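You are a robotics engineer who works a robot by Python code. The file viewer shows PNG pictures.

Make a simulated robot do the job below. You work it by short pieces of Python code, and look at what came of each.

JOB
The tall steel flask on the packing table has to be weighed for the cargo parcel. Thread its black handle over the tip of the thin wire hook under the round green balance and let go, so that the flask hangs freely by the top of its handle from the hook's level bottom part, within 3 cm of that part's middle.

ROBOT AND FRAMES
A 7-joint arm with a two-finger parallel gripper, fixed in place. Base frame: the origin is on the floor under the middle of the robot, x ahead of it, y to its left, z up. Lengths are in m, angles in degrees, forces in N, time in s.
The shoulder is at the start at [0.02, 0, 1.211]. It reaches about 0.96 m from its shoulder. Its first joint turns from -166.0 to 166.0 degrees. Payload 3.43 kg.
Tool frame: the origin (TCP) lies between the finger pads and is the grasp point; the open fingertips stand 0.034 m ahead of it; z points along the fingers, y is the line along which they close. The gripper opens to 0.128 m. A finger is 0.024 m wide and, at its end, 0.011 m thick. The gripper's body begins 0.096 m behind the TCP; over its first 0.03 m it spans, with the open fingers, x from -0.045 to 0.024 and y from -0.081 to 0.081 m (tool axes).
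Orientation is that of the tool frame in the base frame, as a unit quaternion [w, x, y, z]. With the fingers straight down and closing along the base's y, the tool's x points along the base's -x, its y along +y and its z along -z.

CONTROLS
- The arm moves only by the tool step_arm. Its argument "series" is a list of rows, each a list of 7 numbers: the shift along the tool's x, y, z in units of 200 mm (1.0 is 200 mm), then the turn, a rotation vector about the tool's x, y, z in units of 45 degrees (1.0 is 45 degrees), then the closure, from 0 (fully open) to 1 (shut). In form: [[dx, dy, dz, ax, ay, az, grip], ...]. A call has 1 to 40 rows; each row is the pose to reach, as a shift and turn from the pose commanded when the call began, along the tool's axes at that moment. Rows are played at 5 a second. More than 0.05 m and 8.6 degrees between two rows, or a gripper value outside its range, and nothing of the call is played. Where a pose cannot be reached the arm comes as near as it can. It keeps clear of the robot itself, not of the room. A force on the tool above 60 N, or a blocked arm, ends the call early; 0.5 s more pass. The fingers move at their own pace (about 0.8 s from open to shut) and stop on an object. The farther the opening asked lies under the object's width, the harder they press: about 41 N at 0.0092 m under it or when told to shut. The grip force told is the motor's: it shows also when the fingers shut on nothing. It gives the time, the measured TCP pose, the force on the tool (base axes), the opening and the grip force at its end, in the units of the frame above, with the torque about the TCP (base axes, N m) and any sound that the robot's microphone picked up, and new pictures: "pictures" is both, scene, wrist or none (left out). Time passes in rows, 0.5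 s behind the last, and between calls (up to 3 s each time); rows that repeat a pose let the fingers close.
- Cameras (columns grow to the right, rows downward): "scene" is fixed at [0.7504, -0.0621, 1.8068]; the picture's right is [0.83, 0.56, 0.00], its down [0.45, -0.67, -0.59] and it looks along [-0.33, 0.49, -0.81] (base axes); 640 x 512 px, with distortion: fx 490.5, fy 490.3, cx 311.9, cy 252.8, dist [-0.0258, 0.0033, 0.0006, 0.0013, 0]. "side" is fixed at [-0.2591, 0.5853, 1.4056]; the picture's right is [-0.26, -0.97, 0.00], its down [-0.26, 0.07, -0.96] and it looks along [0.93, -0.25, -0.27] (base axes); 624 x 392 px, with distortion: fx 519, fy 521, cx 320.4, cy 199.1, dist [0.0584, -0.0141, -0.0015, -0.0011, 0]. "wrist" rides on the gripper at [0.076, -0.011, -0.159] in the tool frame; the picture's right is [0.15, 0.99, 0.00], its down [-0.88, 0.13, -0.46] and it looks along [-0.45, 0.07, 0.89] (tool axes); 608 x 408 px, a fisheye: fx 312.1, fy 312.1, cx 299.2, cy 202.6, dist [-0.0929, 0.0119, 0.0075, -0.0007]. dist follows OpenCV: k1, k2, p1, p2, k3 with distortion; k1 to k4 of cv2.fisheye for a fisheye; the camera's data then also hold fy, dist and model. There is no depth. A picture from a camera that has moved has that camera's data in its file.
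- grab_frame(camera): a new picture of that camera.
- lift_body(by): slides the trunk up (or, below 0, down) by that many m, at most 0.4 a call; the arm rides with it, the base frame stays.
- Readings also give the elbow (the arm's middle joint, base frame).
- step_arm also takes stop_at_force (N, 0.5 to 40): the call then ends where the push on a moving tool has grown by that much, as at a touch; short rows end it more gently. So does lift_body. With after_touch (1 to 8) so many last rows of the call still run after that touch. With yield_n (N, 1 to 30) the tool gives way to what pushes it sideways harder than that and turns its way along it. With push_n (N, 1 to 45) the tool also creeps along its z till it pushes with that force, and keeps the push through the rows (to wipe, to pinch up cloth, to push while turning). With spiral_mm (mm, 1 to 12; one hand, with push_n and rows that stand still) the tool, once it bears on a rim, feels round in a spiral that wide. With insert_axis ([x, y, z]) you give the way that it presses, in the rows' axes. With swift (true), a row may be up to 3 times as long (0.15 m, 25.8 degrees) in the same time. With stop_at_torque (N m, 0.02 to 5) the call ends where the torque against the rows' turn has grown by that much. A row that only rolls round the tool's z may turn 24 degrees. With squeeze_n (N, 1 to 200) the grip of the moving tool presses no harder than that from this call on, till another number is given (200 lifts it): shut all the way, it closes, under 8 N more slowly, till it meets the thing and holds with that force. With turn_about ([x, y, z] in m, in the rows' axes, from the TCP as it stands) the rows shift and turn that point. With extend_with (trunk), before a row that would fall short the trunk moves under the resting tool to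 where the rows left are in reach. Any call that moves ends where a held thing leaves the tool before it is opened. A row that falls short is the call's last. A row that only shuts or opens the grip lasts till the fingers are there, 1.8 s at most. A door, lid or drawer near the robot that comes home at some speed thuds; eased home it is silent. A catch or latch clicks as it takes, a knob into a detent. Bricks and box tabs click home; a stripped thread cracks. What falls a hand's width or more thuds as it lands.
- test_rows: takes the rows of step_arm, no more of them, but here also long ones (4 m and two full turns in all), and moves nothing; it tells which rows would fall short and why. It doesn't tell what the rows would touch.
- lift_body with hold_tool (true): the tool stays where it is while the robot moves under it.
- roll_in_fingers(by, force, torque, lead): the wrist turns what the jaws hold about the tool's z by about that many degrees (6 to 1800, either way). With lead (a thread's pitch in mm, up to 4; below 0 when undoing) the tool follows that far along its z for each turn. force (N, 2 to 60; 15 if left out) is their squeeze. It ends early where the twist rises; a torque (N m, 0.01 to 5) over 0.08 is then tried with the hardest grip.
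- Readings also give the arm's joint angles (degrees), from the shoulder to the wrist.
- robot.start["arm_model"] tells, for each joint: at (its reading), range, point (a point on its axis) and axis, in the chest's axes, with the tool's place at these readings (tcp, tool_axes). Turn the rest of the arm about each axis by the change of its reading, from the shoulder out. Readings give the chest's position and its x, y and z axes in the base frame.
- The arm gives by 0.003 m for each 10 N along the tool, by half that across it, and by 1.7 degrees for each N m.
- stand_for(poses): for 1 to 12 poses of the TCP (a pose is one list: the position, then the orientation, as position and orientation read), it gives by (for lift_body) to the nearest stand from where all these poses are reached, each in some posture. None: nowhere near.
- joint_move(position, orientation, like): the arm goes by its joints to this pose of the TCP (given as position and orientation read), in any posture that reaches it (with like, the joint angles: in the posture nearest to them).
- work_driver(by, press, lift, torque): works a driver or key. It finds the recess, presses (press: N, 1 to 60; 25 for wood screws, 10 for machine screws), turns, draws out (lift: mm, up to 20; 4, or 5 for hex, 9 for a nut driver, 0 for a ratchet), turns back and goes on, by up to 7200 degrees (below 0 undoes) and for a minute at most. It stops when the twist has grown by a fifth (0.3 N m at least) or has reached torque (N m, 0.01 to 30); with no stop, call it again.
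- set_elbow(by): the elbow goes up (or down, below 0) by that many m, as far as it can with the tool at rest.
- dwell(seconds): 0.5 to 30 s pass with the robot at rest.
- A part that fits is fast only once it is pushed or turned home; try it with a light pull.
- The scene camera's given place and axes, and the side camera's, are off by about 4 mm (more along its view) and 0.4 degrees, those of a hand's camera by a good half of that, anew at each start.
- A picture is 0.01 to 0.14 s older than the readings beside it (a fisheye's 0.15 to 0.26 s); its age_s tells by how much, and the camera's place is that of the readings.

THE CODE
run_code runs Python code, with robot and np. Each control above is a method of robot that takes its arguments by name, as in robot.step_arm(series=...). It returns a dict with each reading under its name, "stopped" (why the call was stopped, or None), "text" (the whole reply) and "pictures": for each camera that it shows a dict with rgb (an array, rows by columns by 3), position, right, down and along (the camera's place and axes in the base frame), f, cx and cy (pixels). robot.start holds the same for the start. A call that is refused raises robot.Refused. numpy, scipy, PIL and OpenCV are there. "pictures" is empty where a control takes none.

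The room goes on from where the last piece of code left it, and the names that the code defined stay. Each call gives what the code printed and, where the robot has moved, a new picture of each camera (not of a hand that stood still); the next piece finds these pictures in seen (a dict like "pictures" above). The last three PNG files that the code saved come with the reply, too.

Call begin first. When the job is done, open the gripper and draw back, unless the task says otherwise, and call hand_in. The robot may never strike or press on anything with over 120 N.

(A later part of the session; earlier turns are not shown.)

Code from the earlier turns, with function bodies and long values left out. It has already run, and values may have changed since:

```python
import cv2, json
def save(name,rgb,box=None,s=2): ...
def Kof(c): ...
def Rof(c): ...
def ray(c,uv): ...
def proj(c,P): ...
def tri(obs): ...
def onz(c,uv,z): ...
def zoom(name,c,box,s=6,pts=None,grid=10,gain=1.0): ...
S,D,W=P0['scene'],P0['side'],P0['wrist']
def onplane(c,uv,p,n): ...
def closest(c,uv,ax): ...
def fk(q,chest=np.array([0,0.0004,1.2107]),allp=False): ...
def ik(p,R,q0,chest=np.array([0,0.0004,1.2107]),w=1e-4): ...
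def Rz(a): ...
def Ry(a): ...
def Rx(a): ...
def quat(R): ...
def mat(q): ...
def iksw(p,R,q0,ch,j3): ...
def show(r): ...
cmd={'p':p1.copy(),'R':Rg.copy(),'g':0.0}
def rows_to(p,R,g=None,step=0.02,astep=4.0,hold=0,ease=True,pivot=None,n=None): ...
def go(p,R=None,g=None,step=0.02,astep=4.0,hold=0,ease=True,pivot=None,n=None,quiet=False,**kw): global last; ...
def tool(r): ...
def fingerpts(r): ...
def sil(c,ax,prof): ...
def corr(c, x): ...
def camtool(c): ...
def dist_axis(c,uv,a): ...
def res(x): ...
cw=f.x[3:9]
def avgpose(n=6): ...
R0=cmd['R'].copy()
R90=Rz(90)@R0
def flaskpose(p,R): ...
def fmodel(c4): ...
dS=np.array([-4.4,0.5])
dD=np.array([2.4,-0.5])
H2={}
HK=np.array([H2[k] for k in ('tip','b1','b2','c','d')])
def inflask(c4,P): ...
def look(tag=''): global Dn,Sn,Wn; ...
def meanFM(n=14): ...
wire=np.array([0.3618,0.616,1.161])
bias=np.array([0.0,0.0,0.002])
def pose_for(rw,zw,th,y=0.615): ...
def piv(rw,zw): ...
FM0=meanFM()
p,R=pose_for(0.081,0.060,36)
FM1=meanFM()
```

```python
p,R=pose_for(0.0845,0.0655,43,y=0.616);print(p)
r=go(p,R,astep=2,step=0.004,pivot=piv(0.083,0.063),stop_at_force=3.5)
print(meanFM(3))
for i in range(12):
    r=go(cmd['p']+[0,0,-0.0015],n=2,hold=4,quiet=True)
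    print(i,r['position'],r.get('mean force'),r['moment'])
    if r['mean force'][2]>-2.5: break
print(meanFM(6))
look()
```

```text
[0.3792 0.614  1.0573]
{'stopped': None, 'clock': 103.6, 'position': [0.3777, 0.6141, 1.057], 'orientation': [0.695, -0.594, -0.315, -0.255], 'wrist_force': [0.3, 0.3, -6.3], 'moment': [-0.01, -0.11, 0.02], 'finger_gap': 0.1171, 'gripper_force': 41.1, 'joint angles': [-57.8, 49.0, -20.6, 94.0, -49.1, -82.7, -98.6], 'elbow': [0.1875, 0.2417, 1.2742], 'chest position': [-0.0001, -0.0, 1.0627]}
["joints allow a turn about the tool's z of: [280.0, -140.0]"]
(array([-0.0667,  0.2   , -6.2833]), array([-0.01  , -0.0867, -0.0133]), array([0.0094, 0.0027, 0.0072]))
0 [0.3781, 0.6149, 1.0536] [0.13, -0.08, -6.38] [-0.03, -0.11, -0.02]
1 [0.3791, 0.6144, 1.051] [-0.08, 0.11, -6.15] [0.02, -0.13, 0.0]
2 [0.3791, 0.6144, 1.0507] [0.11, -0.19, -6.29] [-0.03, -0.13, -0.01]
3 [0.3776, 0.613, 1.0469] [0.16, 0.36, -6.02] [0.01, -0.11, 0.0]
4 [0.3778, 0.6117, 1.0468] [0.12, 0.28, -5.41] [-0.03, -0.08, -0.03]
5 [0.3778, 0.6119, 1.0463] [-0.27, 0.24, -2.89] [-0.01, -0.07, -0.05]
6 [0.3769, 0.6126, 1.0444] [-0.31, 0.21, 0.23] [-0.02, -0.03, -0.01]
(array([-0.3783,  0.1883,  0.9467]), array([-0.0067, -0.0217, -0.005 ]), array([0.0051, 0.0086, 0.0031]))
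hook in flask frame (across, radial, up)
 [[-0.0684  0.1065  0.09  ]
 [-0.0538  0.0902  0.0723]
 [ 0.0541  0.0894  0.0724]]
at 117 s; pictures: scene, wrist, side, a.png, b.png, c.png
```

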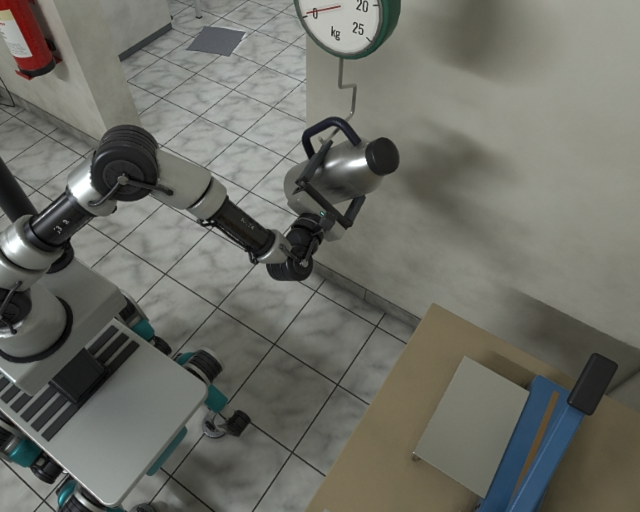

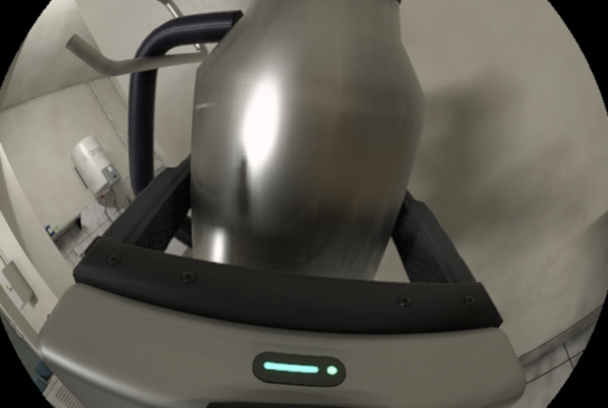

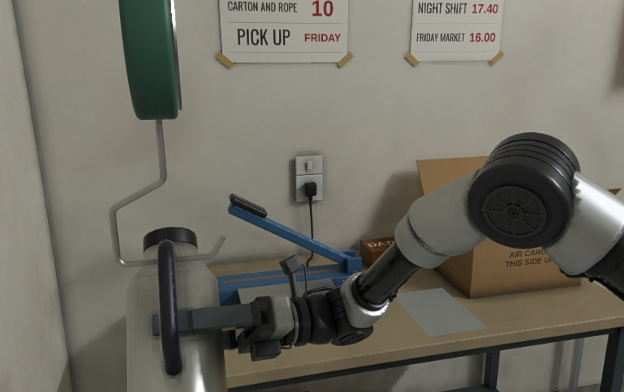

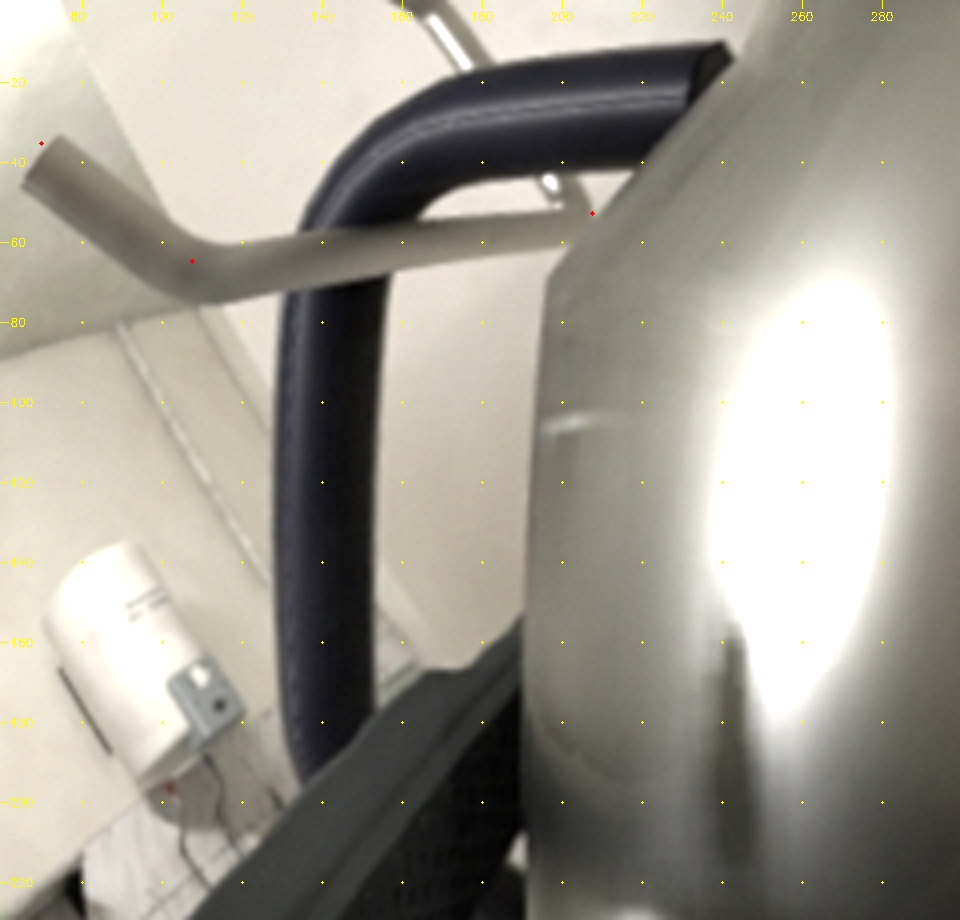

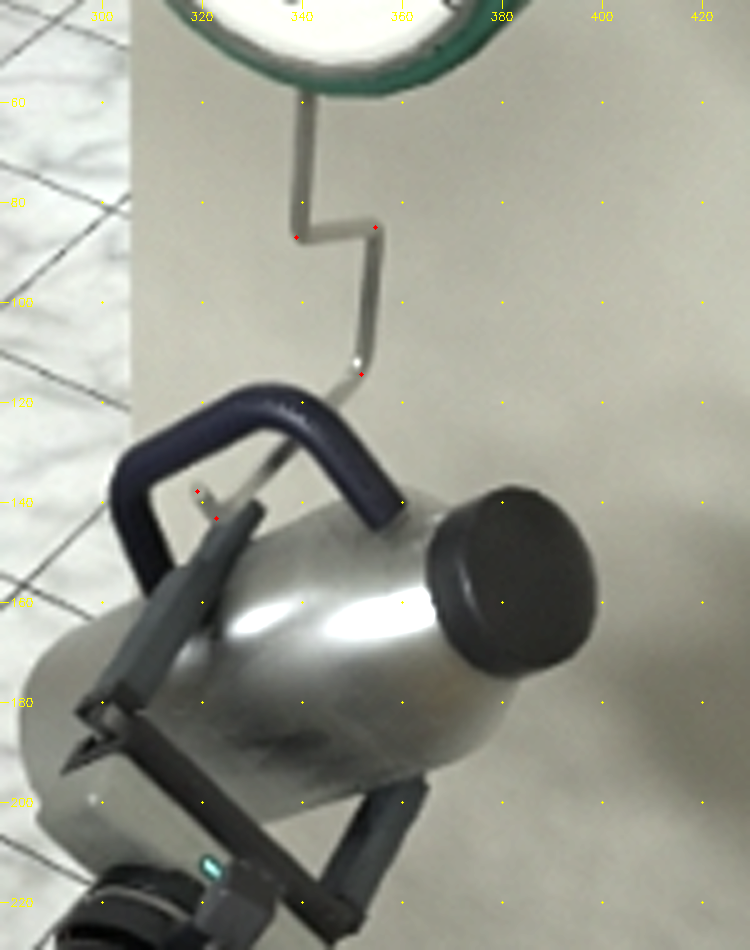

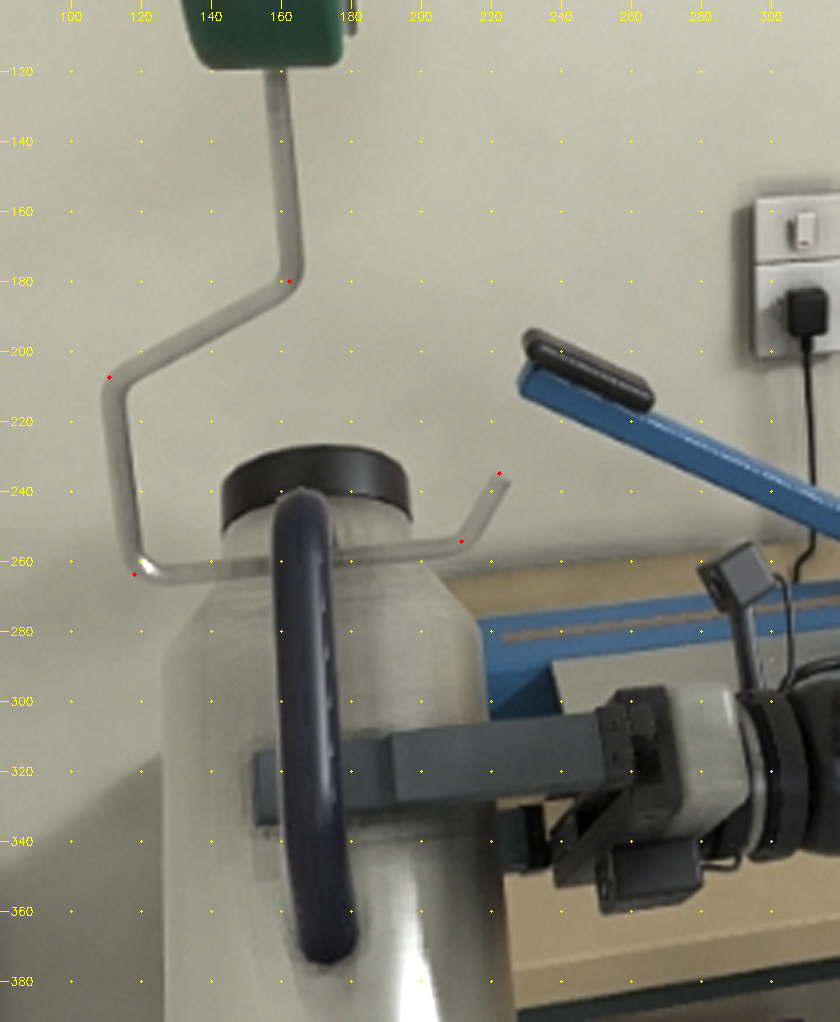

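```python
rows=[[0,0,0,0,0,0,g] for g in (0.13,0.11,0.095,0.08,0.06,0.04,0.02,0,0,0,0)]
r=robot.step_arm(series=rows);cmd['g']=0.0;show(r)
r=robot.dwell(seconds=3);show(r)
look()
```

```text
{'stopped': None, 'clock': 121.6, 'position': [0.3775, 0.6117, 1.0437], 'orientation': [0.697, -0.593, -0.314, -0.253], 'wrist_force': [0.1, -1.0, 0.2], 'moment': [0.04, -0.03, 0.01], 'finger_gap': 0.1279, 'gripper_force': 0.1, 'joint angles': [-57.4, 50.4, -20.2, 93.9, -48.7, -83.4, -99.6], 'elbow': [0.1922, 0.2445, 1.2686], 'chest position': [-0.0003, -0.0003, 1.0627]}
['mean force: [0.02, 0.08, -0.11]', "joints allow a turn about the tool's z of: [290.0, -140.0]"]
{'stopped': None, 'clock': 124.6, 'position': [0.3775, 0.6117, 1.0437], 'orientation': [0.697, -0.593, -0.313, -0.254], 'wrist_force': [0.3, -0.4, 0.0], 'moment': [0.0, 0.0, -0.01], 'finger_gap': 0.1279, 'gripper_force': 0.0, 'joint angles': [-57.4, 50.4, -20.2, 93.9, -48.7, -83.4, -99.6], 'elbow': [0.1922, 0.2445, 1.2686], 'chest position': [-0.0003, -0.0003, 1.0627]}
['mean force: [0.01, 0.0, 0.06]']
hook in flask frame (across, radial, up)
 [[-0.0685  0.1075  0.0908]
 [-0.054   0.0911  0.0732]
 [ 0.054   0.0904  0.0733]]
at 125 s; pictures: scene, wrist, side, a.png, b.png, c.png
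```

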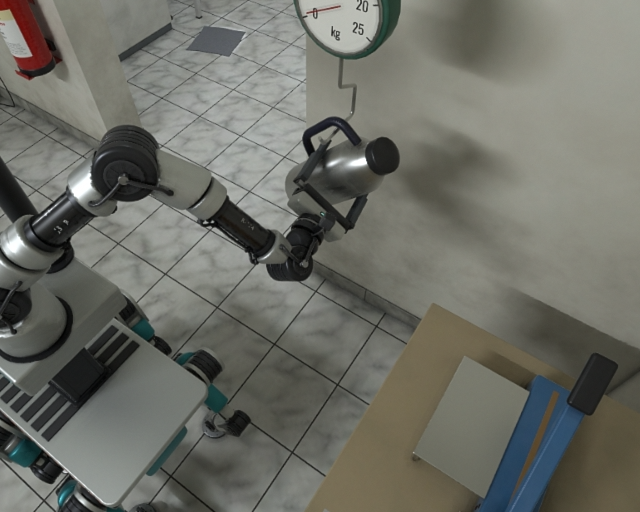

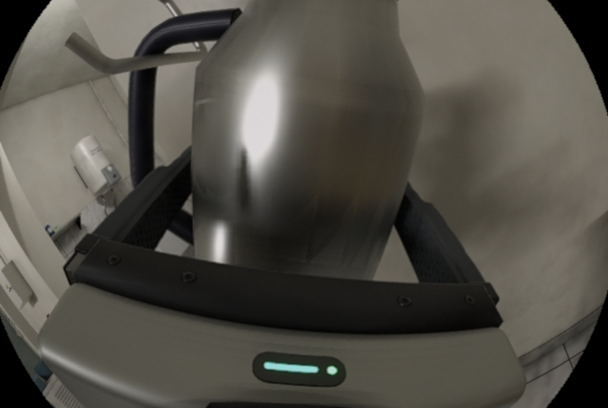

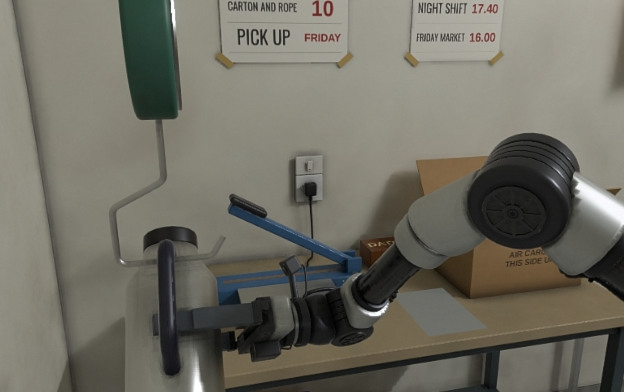

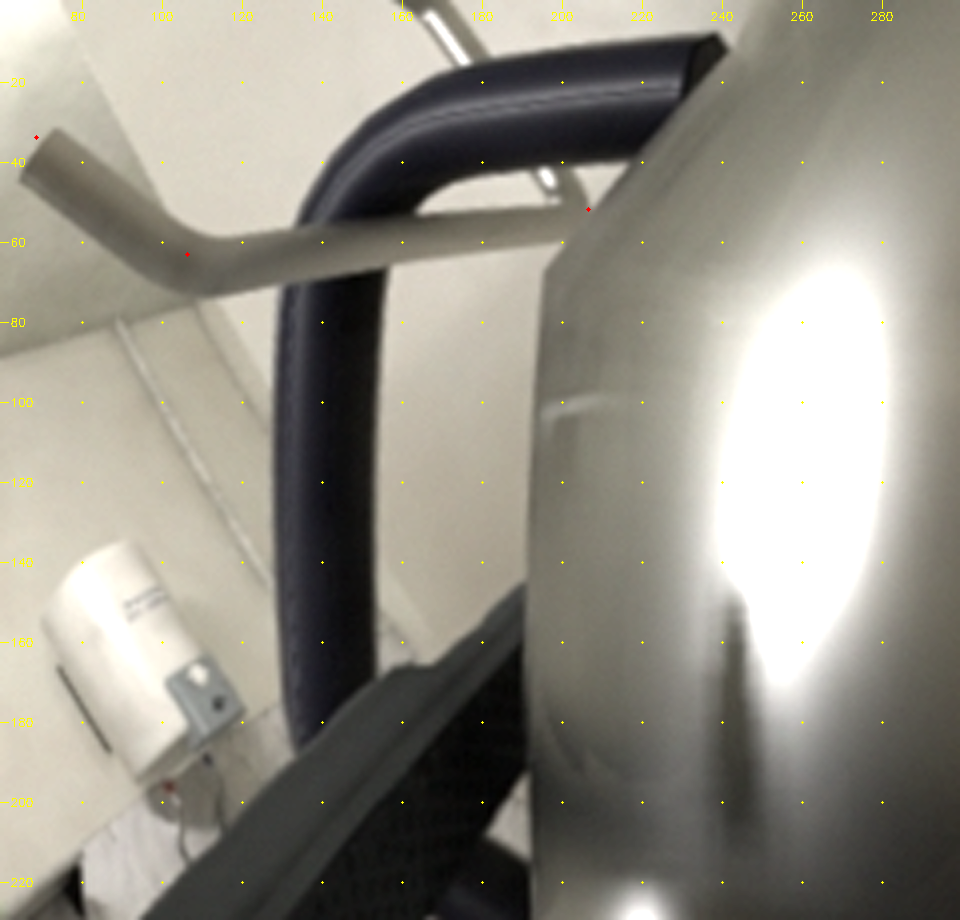

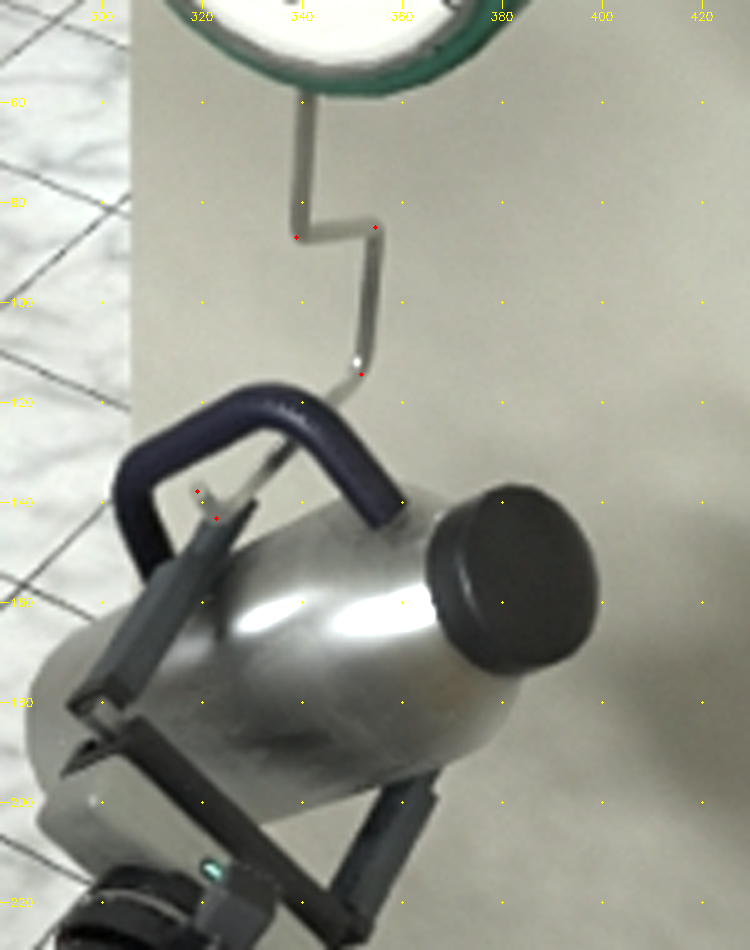

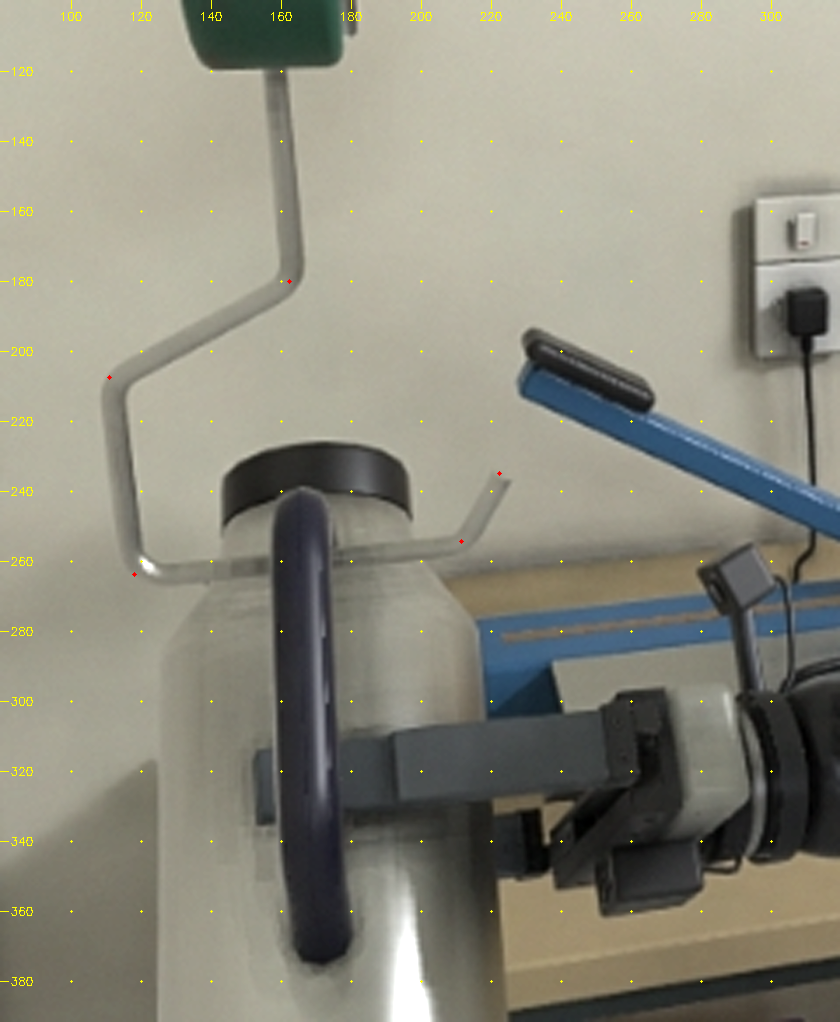

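```python
zb=cmd['R'][:,2]
print(robot.test_rows(series=rows_to(cmd['p']-0.17*zb,cmd['R']))['text'])
r=go(cmd['p']-0.06*zb,step=0.005,stop_at_force=3)
if not r['stopped']:
    r=go(cmd['p']-0.10*zb,step=0.01,stop_at_force=4)
r=robot.dwell(seconds=3);show(r)
```

```text
every row is in reach
{'stopped': None, 'clock': 128.7, 'position': [0.3849, 0.5529, 1.0379], 'orientation': [0.697, -0.593, -0.313, -0.254], 'wrist_force': [-0.2, -0.5, 0.3], 'moment': [0.0, 0.01, 0.06], 'finger_gap': 0.1279, 'gripper_force': 0.0, 'joint angles': [-54.0, 48.1, -21.8, 101.3, -52.2, -90.1, -102.4], 'elbow': [0.2004, 0.2301, 1.2773], 'chest position': [-0.0003, -0.0003, 1.0627]}
["joints allow a turn about the tool's z of: [290.0, -140.0]"]
{'stopped': None, 'clock': 133.5, 'position': [0.4002, 0.4545, 1.0284], 'orientation': [0.697, -0.593, -0.313, -0.254], 'wrist_force': [0.6, 0.2, 0.5], 'moment': [0.02, 0.02, -0.01], 'finger_gap': 0.1279, 'gripper_force': 0.0, 'joint angles': [-48.0, 46.9, -26.4, 110.0, -59.3, -101.2, -106.0], 'elbow': [0.223, 0.2014, 1.284], 'chest position': [-0.0003, -0.0003, 1.0633]}
["joints allow a turn about the tool's z of: [280.0, -70.0]"]
{'stopped': None, 'clock': 136.5, 'position': [0.4003, 0.4546, 1.0284], 'orientation': [0.697, -0.593, -0.313, -0.254], 'wrist_force': [0.1, 0.0, 0.2], 'moment': [0.03, -0.01, 0.01], 'finger_gap': 0.1279, 'gripper_force': 0.0, 'joint angles': [-48.0, 46.9, -26.4, 110.0, -59.3, -101.2, -106.0], 'elbow': [0.223, 0.2014, 1.284], 'chest position': [-0.0003, -0.0003, 1.0633]}
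['mean force: [-0.18, 0.13, -0.01]']
at 137 s; pictures: scene, wrist, side
```

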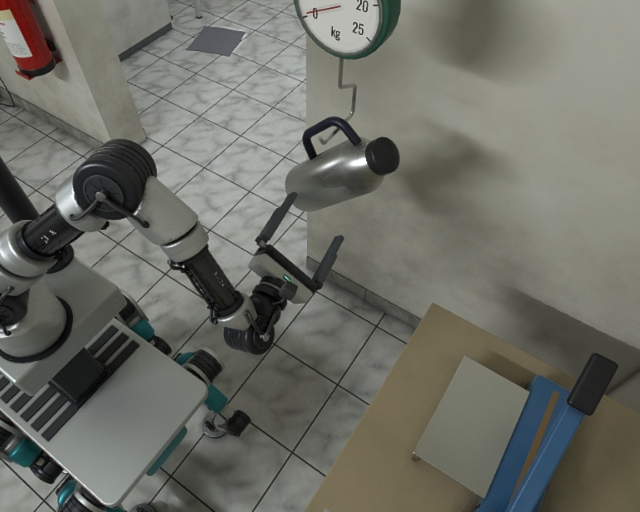

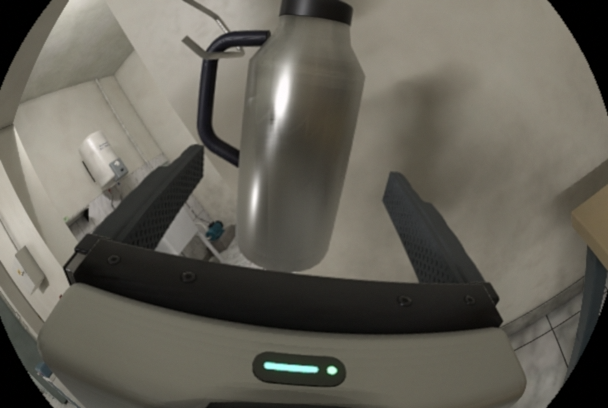

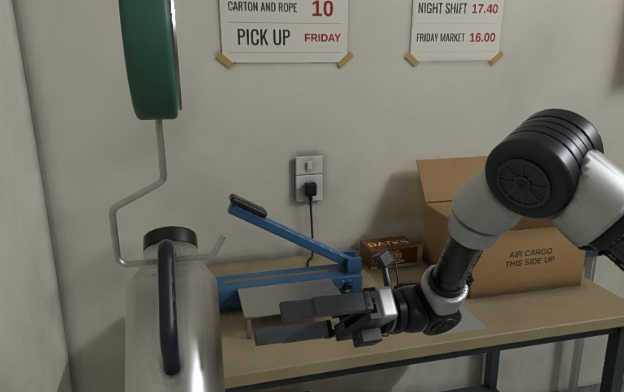

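```python
Rn=Rz(-30)@cmd['R'];pn=[0.47,0.34,1.05]
t=robot.test_rows(series=rows_to(pn,Rn))['text'];print(t)
if 'every row' in t: r=go(pn,Rn,step=0.015,astep=3)
Da=robot.grab_frame(camera='side')['pictures']['side'];Sa=robot.grab_frame(camera='scene')['pictures']['scene']
r=robot.dwell(seconds=10);show(r)
Db=robot.grab_frame(camera='side')['pictures']['side'];Sb=robot.grab_frame(camera='scene')['pictures']['scene']
g=lambda c,b:cv2.cvtColor(c['rgb'],cv2.COLOR_RGB2GRAY)[b[1]:b[3],b[0]:b[2]].astype(np.float32)
print('shift in 10 s',cv2.phaseCorrelate(g(Da,(120,220,230,390)),g(Db,(120,220,230,390))),cv2.phaseCorrelate(g(Sa,(308,112,404,210)),g(Sb,(308,112,404,210))))
Xh=onplane(D,np.array([166.3,258.8])-dD,wire,[1,0,0]);print('handle on wire',Xh,'middle',(H2['b1']+H2['b2'])/2)
zoom('a.png',Db,(95,180,245,330),6,pts=[[166.3,258.8]],grid=20,gain=1.4)
zoom('b.png',Sb,(270,0,420,220),4,grid=0,gain=1.3)
```

```text
every row is in reach
{'stopped': None, 'clock': 139.9, 'position': [0.4682, 0.3399, 1.0502], 'orientation': [-0.606, 0.655, 0.15, 0.426], 'wrist_force': [-0.3, -0.1, 0.6], 'moment': [0.0, -0.04, 0.03], 'finger_gap': 0.1279, 'gripper_force': 0.1, 'joint angles': [-44.3, 37.3, -30.9, 128.6, -43.4, -96.1, -112.4], 'elbow': [0.2031, 0.1594, 1.33], 'chest position': [0.0004, -0.0009, 1.0632]}
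["joints allow a turn about the tool's z of: [300.0, -90.0]"]
{'stopped': None, 'clock': 149.9, 'position': [0.4683, 0.3401, 1.0501], 'orientation': [-0.606, 0.655, 0.149, 0.426], 'wrist_force': [0.9, 0.3, -0.1], 'moment': [-0.01, 0.01, 0.01], 'finger_gap': 0.1279, 'gripper_force': 0.1, 'joint angles': [-44.4, 37.3, -30.8, 128.6, -43.3, -96.0, -112.4], 'elbow': [0.2031, 0.1594, 1.33], 'chest position': [0.0004, -0.0009, 1.0632]}
['mean force: [0.04, 0.05, 0.0]']
shift in 10 s ((0.010261009806221466, -0.0004662413847285052), 1.0017748303766605) ((-0.01038446359910239, -0.026986148431376478), 0.9919028459986051)
handle on wire [0.3618 0.6154 1.161 ] middle [0.362  0.616  1.1616]
at 150 s; pictures: scene, wrist, side, a.png, b.png
```

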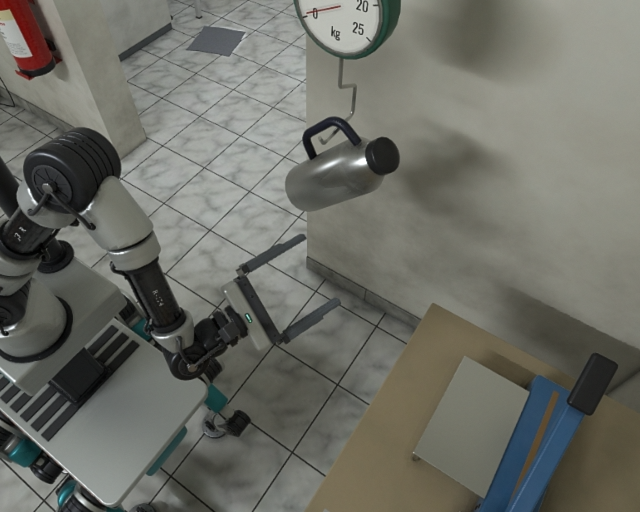

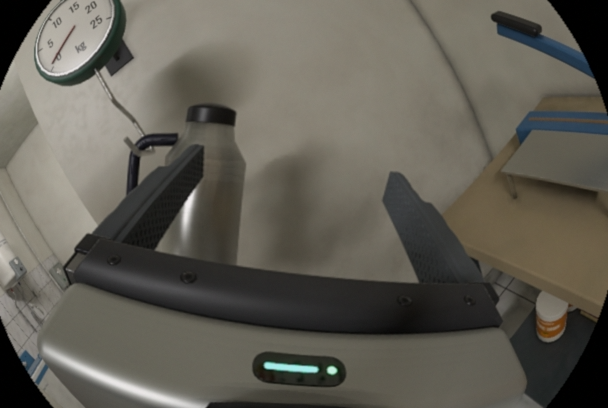

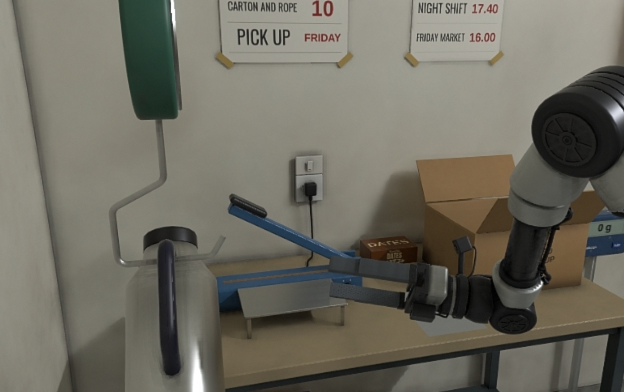

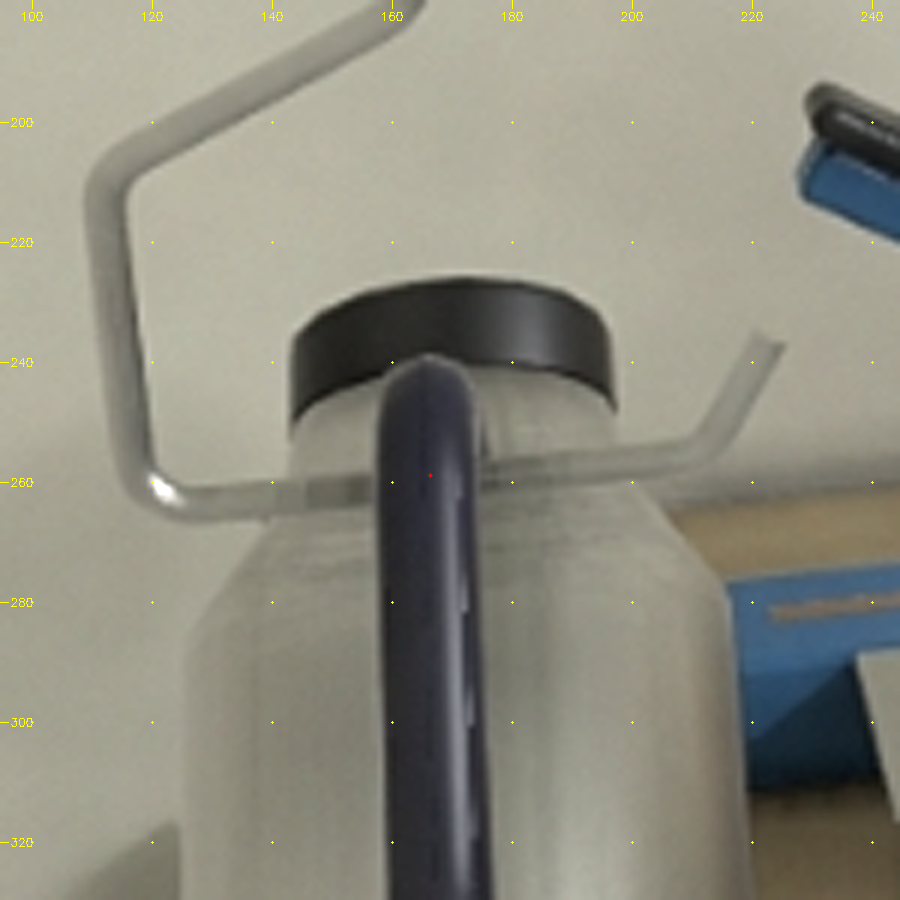

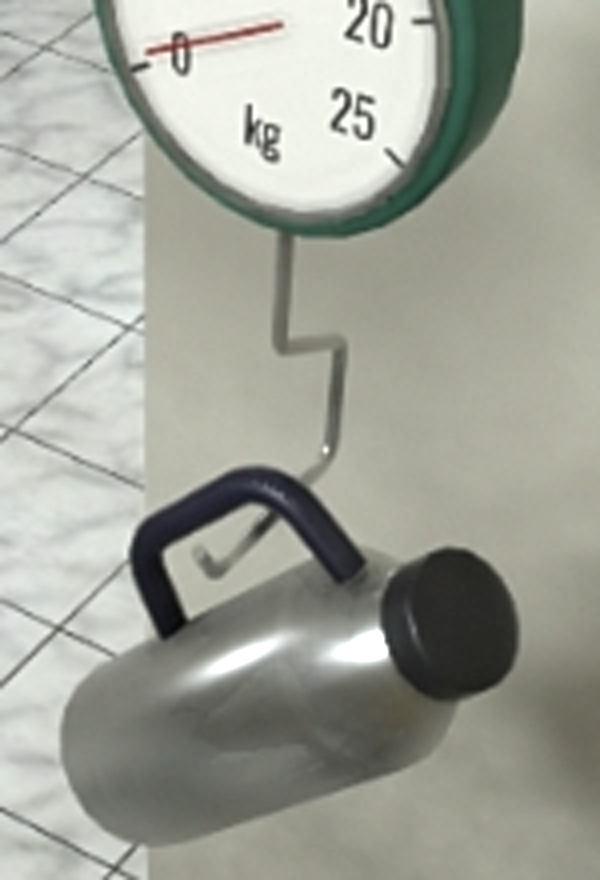

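Request:
hand_in()

```text
Handed in.
```

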